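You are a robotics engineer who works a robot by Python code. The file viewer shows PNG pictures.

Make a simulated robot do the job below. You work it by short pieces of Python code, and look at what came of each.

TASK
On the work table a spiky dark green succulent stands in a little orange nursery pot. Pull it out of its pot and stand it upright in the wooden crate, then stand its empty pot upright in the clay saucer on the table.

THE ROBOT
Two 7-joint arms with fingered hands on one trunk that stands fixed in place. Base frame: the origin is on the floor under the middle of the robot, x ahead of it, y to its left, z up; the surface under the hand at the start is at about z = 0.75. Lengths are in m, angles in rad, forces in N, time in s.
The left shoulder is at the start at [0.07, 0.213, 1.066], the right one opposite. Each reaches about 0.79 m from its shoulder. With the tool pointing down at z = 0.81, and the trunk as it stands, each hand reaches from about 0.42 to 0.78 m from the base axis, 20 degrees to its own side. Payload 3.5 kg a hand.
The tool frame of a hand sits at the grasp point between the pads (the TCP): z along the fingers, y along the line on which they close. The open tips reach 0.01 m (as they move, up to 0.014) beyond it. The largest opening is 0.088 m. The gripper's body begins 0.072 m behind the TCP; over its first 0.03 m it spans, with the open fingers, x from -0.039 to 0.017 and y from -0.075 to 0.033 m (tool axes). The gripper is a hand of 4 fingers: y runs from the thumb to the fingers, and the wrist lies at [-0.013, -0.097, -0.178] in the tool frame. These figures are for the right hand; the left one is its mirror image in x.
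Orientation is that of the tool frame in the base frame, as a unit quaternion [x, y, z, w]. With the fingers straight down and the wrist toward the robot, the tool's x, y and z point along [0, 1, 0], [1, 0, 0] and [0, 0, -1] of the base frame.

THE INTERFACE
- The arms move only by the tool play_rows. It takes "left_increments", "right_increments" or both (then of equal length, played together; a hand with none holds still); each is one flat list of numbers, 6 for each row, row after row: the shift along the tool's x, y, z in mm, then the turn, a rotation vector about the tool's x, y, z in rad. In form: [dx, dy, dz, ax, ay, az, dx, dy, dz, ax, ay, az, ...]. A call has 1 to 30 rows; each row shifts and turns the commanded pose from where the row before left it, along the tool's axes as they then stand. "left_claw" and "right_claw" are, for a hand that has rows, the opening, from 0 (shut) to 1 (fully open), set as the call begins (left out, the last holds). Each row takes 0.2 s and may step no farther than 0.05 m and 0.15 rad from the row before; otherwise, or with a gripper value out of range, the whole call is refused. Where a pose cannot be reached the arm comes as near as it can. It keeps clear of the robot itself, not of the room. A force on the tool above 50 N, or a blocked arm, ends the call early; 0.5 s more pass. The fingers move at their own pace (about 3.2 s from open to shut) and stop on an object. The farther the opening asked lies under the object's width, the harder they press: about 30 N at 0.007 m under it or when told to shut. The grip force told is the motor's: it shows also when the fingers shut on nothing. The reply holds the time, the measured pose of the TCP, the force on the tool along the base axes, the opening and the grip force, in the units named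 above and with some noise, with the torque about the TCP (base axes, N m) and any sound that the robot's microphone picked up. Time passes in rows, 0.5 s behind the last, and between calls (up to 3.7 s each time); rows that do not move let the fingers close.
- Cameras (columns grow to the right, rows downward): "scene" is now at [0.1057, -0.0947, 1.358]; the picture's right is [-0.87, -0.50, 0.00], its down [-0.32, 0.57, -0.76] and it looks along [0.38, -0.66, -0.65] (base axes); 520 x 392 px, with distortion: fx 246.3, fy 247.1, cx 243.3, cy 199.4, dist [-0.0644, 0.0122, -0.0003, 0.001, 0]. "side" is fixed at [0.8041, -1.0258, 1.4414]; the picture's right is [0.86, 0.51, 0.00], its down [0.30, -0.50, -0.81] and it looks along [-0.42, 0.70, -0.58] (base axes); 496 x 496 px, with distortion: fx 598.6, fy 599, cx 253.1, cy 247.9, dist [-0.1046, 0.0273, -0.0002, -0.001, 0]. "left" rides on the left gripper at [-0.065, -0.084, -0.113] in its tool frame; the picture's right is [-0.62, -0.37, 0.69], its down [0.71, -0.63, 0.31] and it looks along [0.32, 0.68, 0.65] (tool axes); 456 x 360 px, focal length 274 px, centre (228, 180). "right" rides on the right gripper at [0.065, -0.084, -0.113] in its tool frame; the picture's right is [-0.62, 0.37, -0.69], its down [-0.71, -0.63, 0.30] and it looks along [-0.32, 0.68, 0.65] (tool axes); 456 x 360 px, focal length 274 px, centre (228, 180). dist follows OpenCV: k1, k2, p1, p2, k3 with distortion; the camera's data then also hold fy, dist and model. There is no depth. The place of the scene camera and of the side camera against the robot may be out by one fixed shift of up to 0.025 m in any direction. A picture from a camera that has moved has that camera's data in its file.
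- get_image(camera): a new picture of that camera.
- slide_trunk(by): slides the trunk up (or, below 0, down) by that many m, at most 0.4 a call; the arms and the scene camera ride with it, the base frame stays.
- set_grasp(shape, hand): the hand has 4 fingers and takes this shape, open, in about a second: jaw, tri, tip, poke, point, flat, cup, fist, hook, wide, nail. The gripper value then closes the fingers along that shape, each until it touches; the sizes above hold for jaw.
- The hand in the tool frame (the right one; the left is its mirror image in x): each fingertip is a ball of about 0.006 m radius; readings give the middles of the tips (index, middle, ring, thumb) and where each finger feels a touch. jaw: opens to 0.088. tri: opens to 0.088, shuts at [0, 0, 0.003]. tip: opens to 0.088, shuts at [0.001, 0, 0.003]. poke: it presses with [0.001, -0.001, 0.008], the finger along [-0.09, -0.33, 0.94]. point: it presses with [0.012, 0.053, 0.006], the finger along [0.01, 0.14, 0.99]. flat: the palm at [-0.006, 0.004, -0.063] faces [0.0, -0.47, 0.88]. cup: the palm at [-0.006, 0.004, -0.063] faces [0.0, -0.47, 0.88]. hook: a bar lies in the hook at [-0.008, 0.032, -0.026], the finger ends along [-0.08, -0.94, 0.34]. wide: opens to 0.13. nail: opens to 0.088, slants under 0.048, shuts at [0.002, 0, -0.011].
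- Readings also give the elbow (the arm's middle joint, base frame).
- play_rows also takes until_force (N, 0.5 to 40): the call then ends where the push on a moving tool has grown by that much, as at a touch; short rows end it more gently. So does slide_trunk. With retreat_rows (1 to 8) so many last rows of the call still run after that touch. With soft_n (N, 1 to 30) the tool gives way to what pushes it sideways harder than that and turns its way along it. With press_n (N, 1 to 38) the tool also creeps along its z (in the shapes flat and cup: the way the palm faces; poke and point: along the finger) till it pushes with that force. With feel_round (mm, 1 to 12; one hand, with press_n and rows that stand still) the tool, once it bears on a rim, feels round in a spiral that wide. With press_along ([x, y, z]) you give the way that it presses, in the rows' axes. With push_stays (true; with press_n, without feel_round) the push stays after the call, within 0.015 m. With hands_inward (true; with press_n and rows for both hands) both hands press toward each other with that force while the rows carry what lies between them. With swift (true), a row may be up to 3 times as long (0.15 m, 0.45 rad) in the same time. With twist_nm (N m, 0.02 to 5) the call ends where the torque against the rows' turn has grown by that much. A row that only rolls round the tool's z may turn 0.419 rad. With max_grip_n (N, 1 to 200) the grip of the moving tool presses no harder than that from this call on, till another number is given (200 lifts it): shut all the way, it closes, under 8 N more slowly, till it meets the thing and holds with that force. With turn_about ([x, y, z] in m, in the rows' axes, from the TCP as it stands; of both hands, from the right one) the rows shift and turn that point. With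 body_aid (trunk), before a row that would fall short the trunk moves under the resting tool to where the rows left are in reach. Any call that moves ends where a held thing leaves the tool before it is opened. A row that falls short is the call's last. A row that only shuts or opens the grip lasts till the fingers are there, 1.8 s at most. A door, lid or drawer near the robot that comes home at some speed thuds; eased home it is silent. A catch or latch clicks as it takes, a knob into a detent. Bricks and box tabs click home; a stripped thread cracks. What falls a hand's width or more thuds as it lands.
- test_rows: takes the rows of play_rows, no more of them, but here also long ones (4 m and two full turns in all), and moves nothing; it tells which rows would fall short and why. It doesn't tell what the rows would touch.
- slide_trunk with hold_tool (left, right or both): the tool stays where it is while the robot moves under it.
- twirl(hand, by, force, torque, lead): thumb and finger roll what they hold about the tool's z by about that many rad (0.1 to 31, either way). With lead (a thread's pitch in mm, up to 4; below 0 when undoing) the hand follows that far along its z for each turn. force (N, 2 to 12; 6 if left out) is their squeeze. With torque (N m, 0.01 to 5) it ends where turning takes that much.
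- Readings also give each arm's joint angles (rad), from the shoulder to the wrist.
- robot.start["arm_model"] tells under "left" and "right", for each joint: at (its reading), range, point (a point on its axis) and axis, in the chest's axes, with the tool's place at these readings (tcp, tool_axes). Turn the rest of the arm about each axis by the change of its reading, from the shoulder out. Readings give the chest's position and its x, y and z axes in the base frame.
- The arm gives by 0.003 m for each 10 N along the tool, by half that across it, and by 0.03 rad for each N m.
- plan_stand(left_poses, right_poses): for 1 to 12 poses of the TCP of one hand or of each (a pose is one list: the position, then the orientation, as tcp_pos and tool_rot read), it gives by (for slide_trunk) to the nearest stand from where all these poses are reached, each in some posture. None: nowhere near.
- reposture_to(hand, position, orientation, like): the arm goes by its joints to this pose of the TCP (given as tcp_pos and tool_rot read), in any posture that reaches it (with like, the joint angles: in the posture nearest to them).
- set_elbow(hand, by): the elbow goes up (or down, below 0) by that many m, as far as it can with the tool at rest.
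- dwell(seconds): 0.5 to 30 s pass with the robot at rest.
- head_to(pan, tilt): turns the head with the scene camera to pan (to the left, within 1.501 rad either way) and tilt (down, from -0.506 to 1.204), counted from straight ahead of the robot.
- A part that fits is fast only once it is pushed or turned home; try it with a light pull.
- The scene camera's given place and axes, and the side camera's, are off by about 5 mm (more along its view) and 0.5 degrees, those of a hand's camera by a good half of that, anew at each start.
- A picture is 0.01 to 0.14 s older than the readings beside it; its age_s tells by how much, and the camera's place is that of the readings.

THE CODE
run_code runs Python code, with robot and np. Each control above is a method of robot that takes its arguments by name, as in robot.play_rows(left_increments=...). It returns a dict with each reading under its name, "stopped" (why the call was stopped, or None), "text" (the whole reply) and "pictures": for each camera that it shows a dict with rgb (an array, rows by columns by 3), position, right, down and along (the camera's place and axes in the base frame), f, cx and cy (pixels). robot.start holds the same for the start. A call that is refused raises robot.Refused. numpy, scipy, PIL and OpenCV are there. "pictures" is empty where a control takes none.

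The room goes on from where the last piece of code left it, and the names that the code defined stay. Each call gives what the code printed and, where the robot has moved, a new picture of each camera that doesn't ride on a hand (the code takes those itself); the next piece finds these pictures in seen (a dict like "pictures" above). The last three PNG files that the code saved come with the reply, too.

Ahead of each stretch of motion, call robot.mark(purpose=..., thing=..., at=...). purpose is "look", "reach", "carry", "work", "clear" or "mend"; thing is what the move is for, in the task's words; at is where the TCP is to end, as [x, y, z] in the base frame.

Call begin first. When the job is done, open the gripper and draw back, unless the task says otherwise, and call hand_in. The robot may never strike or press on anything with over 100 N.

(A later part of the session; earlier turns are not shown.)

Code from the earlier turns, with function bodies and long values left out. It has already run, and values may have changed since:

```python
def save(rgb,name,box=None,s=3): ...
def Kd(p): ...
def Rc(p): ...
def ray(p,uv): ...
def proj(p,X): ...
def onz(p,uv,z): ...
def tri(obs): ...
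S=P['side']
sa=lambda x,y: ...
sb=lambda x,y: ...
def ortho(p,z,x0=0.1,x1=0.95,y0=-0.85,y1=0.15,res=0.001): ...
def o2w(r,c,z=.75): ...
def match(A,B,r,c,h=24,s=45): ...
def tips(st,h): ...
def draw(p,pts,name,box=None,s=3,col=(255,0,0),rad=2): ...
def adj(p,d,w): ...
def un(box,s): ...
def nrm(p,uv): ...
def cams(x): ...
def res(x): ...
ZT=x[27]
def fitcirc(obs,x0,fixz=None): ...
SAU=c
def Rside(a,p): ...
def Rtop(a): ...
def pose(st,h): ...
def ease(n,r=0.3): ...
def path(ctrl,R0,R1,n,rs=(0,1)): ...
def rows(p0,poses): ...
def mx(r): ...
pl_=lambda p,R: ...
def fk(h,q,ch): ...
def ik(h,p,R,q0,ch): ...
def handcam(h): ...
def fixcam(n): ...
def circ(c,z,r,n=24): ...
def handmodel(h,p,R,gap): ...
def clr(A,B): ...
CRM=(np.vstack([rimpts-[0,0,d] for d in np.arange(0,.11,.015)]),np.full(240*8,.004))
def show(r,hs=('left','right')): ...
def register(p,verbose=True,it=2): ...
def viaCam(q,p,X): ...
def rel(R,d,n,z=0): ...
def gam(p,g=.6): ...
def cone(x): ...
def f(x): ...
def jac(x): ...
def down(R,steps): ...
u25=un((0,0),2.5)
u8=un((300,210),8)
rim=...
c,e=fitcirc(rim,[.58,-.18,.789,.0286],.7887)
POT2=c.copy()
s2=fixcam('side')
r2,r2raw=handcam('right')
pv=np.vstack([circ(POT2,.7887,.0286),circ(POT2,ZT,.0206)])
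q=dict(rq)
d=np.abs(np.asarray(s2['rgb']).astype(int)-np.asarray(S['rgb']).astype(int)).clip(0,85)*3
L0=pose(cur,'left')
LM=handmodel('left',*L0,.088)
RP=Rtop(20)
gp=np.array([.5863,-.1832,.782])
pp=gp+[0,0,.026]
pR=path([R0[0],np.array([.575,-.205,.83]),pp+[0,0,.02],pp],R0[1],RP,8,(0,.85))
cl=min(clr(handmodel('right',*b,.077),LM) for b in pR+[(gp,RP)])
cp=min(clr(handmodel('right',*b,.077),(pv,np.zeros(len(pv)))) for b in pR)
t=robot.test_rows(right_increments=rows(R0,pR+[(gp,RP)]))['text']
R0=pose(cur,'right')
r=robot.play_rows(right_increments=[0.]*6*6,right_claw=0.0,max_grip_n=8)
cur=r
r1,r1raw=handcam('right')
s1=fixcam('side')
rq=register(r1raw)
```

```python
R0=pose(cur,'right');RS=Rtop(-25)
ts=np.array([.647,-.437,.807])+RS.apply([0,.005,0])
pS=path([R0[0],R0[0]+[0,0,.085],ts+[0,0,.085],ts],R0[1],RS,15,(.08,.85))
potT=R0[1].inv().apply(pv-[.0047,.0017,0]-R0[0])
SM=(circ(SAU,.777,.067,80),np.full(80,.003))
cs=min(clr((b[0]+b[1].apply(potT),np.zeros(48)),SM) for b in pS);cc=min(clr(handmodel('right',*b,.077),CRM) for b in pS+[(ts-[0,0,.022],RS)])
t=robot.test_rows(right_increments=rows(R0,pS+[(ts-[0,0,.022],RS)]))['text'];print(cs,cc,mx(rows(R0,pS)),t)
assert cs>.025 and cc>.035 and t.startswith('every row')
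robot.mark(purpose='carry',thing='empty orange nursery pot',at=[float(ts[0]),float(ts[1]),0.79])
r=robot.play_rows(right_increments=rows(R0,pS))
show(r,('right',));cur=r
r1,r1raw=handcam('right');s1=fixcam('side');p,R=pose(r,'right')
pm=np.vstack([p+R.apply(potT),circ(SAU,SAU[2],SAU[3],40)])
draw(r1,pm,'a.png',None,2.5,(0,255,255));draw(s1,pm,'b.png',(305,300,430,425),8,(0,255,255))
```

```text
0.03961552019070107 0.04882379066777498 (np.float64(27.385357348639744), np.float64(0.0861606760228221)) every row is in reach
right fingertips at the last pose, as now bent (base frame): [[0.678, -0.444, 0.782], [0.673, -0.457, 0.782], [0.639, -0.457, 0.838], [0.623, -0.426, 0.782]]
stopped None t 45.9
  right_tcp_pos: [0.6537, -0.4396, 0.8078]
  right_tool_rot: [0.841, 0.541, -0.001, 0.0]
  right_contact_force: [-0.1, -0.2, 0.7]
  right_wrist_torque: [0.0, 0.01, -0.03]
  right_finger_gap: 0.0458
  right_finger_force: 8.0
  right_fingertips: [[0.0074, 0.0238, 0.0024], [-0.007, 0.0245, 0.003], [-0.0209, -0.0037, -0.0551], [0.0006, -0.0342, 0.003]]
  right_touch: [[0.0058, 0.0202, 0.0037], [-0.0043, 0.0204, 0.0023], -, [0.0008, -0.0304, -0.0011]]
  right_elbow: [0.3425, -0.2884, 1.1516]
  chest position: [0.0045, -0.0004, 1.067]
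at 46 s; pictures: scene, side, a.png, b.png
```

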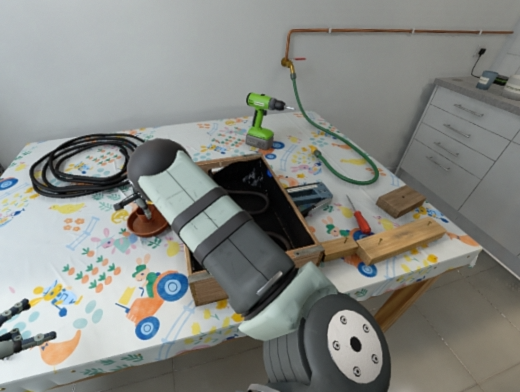

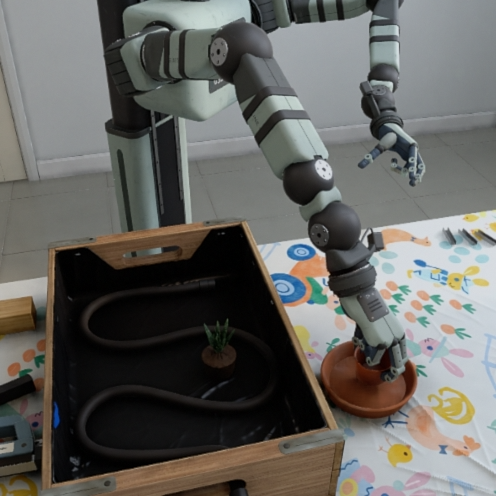

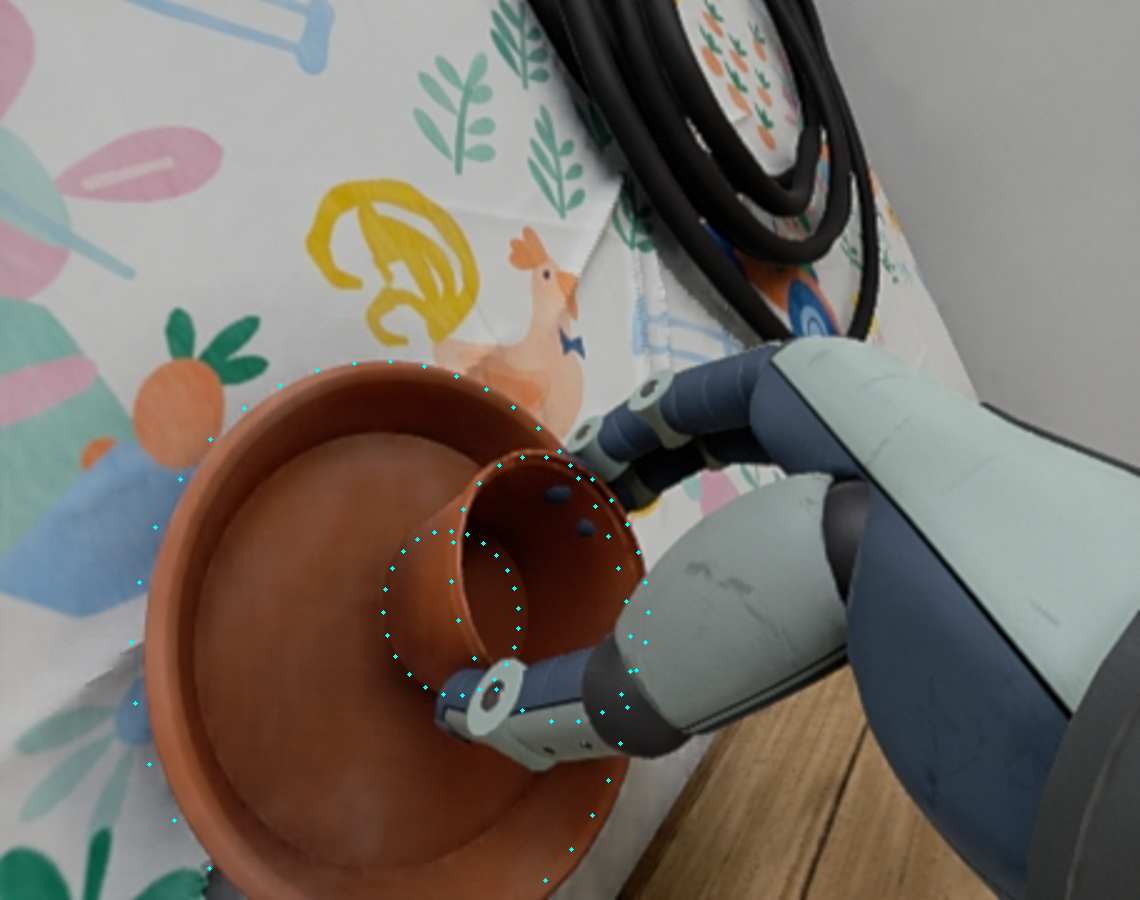

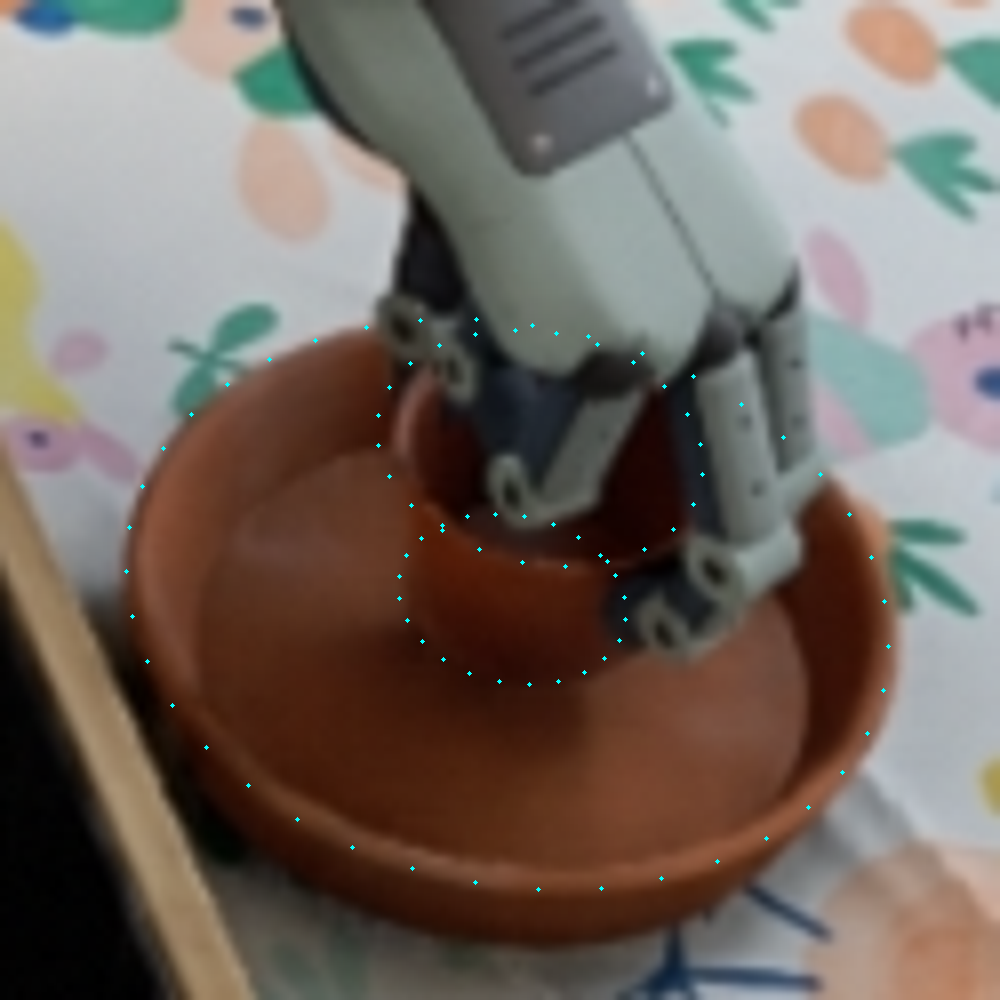

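```python
r=robot.play_rows(right_increments=down(pose(cur,'right')[1],[4,4,3,2]+[1.3]*10),until_force=2.0)
show(r,('right',));cur=r
r1,r1raw=handcam('right');s1=fixcam('side');p,R=pose(r,'right')
draw(gam(r1,.7),[],'a.png',None,2.5);draw(gam(s1,.7),[],'b.png',(305,300,430,425),8)
```

```text
stopped stopped in row 12 (right hand): the force on the tool changed by as much as was asked; the commanded pose now lies on the row's line, as far along as the tool got t 48.7
  right_tcp_pos: [0.6527, -0.4406, 0.7879]
  right_tool_rot: [0.841, 0.541, -0.001, 0.0]
  right_contact_force: [1.5, 0.1, 2.2]
  right_wrist_torque: [-0.04, -0.02, -0.03]
  right_finger_gap: 0.0471
  right_finger_force: 7.9
  right_fingertips: [[0.0074, 0.0238, 0.0024], [-0.0072, 0.0243, 0.0027], [-0.0209, -0.0037, -0.0551], [-0.0008, -0.0338, 0.0029]]
  right_touch: [[0.0061, 0.0194, 0.0033], [-0.0059, 0.0209, 0.0018], -, [-0.0002, -0.0312, -0.0019]]
  right_elbow: [0.3461, -0.2983, 1.1387]
  chest position: [0.0043, -0.0003, 1.067]
  stopped in row 12 (right hand): the force on the tool changed by as much as was asked; the commanded pose now lies on the row's line, as far along as the tool got
at 49 s; pictures: scene, side, a.png, b.png
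```

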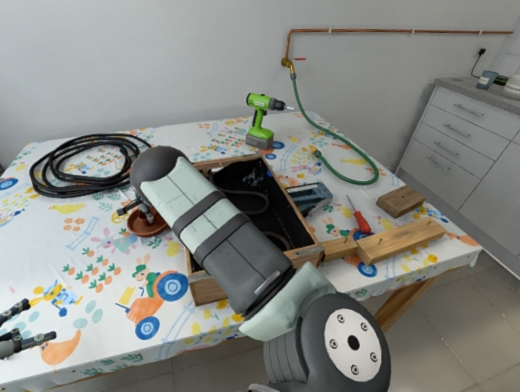

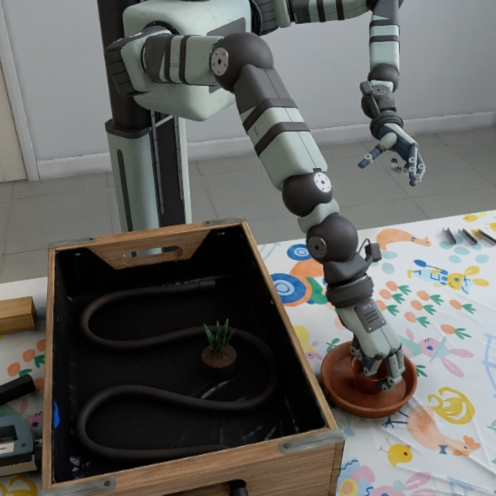

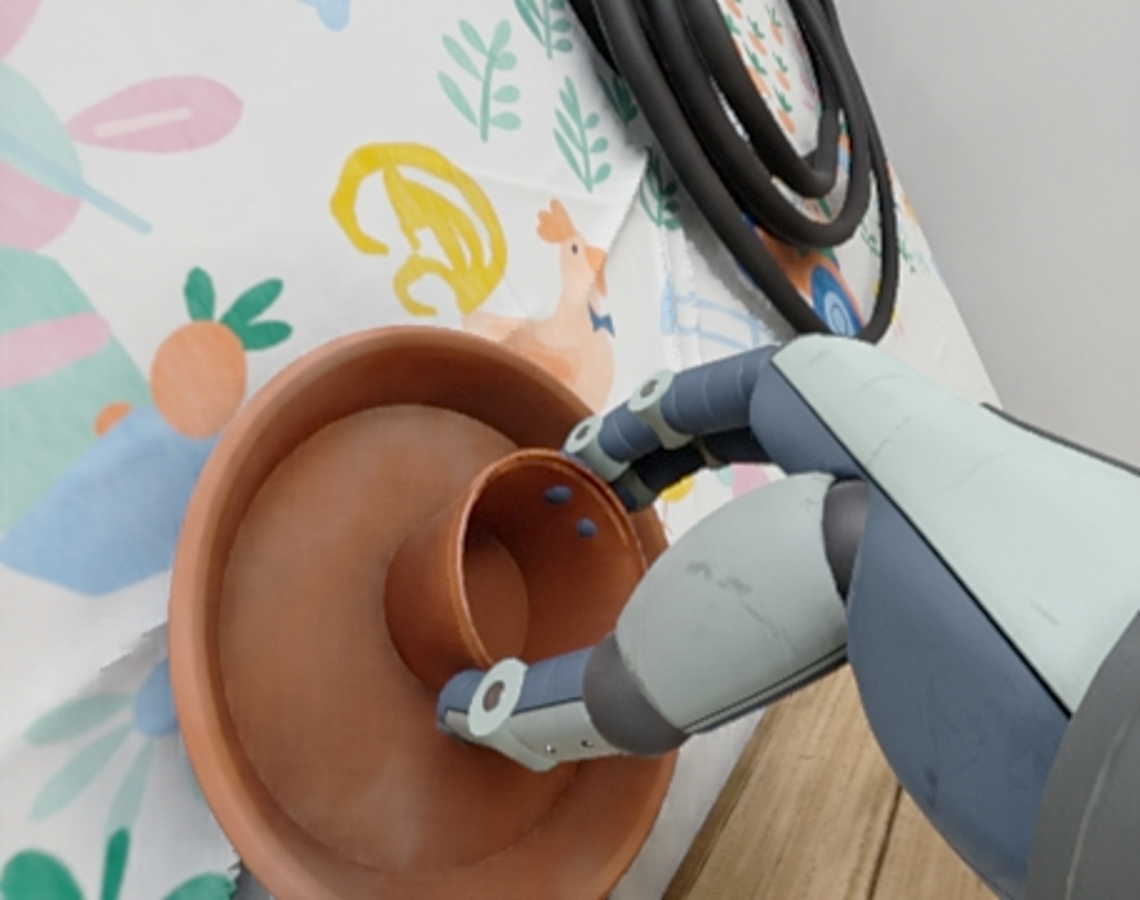

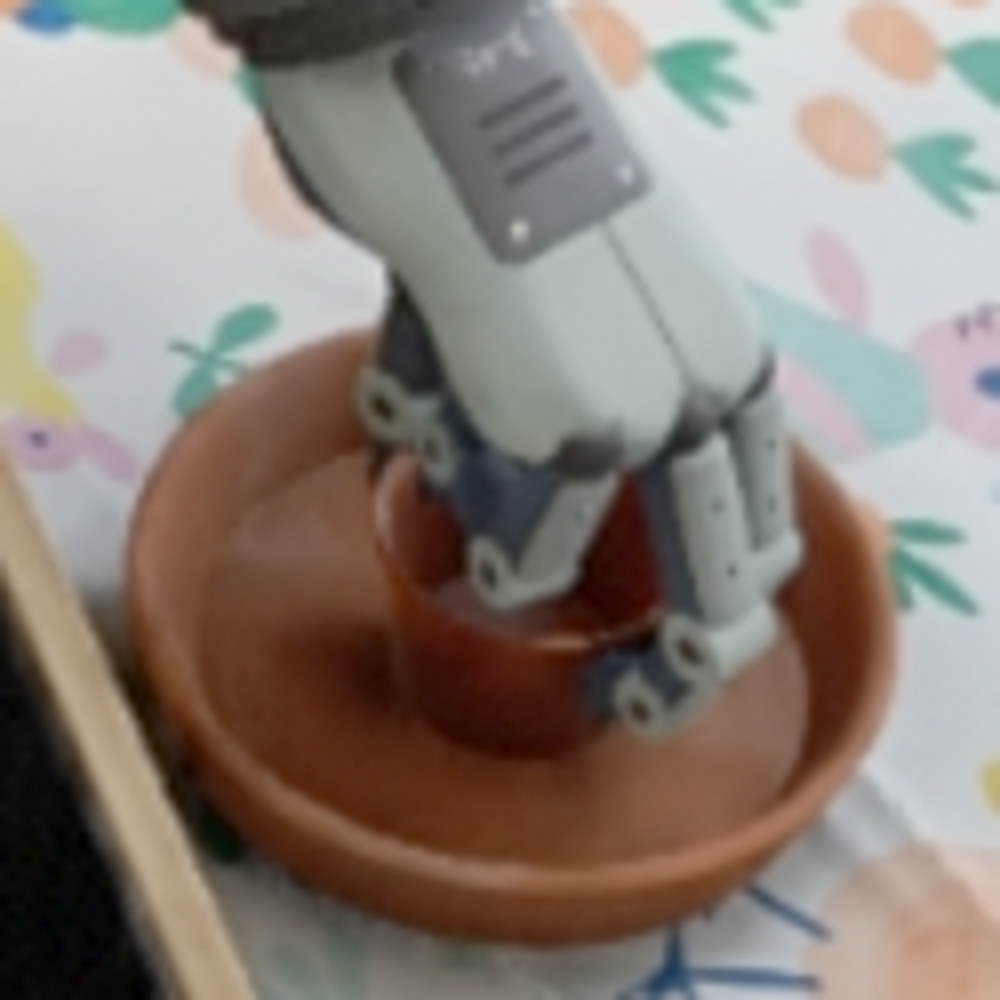

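```python
R0=pose(cur,'right');end=np.array([.59,-.37,.96])
robot.mark(purpose='clear',thing='empty orange nursery pot',at=[float(v) for v in end])
r=robot.play_rows(right_increments=rows(R0,[R0]*7+path([R0[0],R0[0]+[0,0,.08],R0[0]+[0,0,.13],end],R0[1],R0[1],10)),right_claw=1.0)
show(r);cur=r
r1,r1raw=handcam('right');s1=fixcam('side')
draw(gam(r1,.7),[],'a.png',None,2);draw(gam(s1,.7),[],'b.png',(150,270,440,440),4)
d=np.abs(np.asarray(s1['rgb']).astype(int)-np.asarray(S['rgb']).astype(int)).clip(0,85)*3;save(d,'c.png',None,2)
```

```text
stopped None t 54.2
  left_tcp_pos: [0.5206, -0.0675, 0.8988]
  left_tool_rot: [0.597, 0.576, -0.401, 0.388]
  left_contact_force: [0.5, 0.5, 0.0]
  left_wrist_torque: [-0.03, 0.0, 0.0]
  left_finger_gap: 0.088
  left_finger_force: 0.0
  left_fingertips: [[-0.0077, 0.0488, 0.0025], [0.0083, 0.0502, 0.0041], [0.0215, -0.0058, -0.0472], [-0.0003, -0.05, 0.0013]]
  left_elbow: [0.3369, 0.3295, 1.1193]
  right_tcp_pos: [0.5896, -0.3701, 0.9611]
  right_tool_rot: [0.841, 0.541, -0.001, 0.0]
  right_contact_force: [-1.5, -0.1, -0.1]
  right_wrist_torque: [0.0, -0.01, -0.02]
  right_finger_gap: 0.081
  right_finger_force: 0.1
  right_fingertips: [[0.0065, 0.0499, 0.0019], [-0.0069, 0.0493, 0.0041], [-0.0204, -0.0056, -0.047], [0.0006, -0.0501, -0.0001]]
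  right_elbow: [0.2653, -0.224, 1.2889]
  chest position: [0.0041, -0.0001, 1.067]
at 54 s; pictures: scene, side, a.png, b.png, c.png
```

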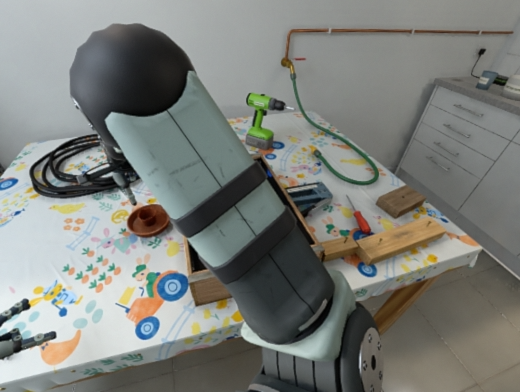

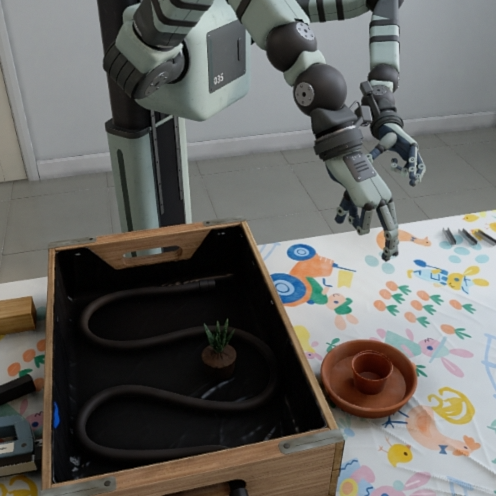

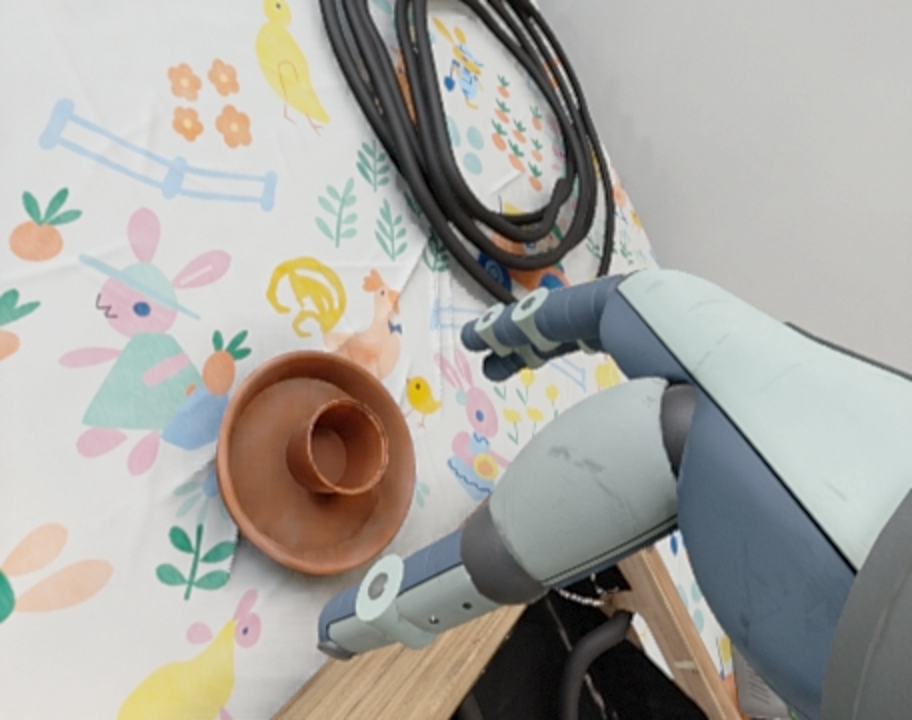

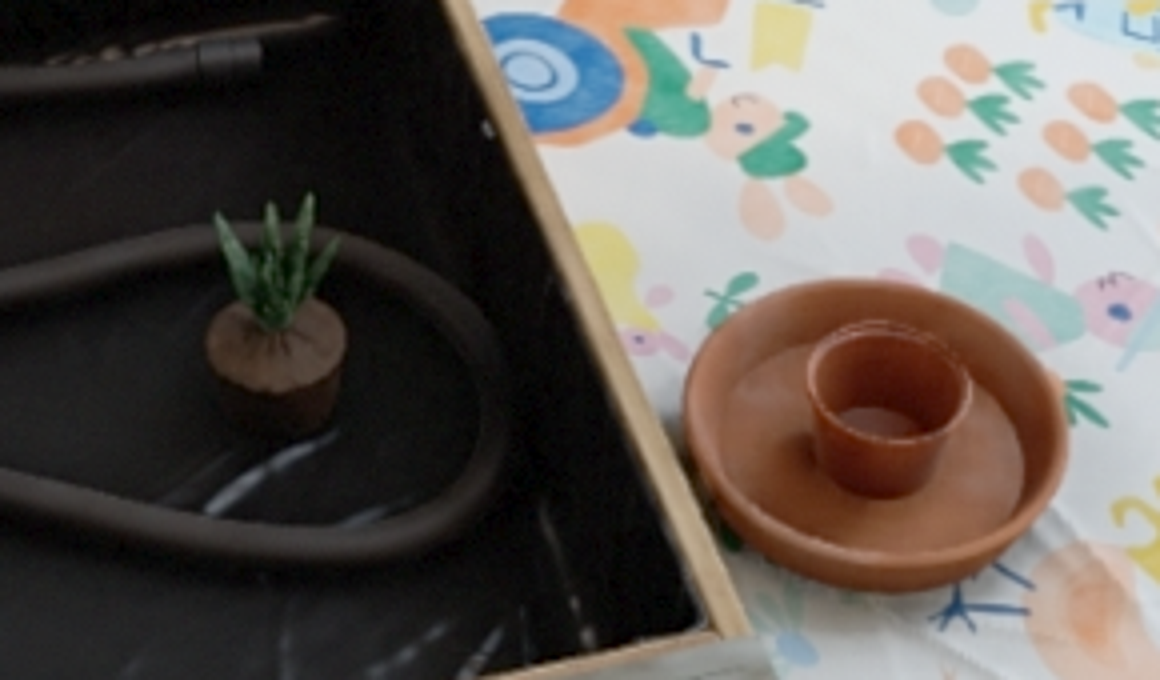

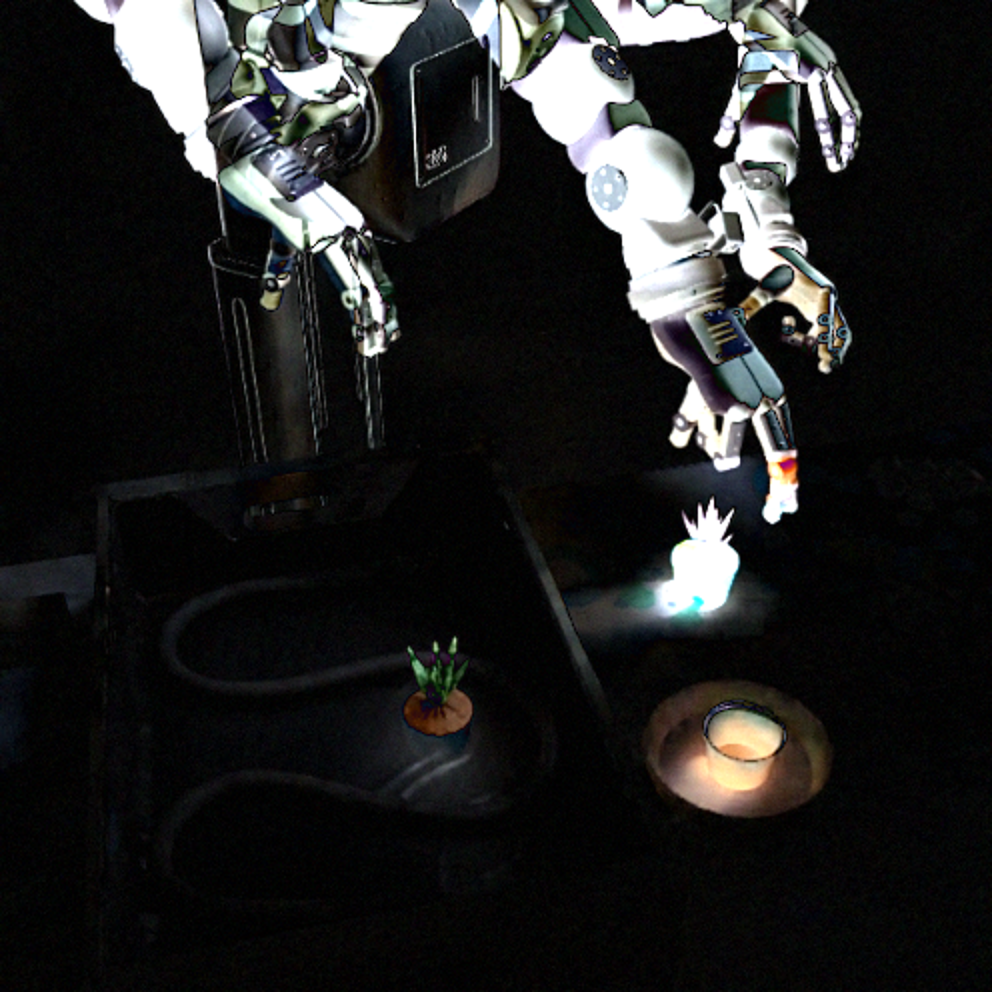

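Request:
hand_in()

```text
Handed in.
```

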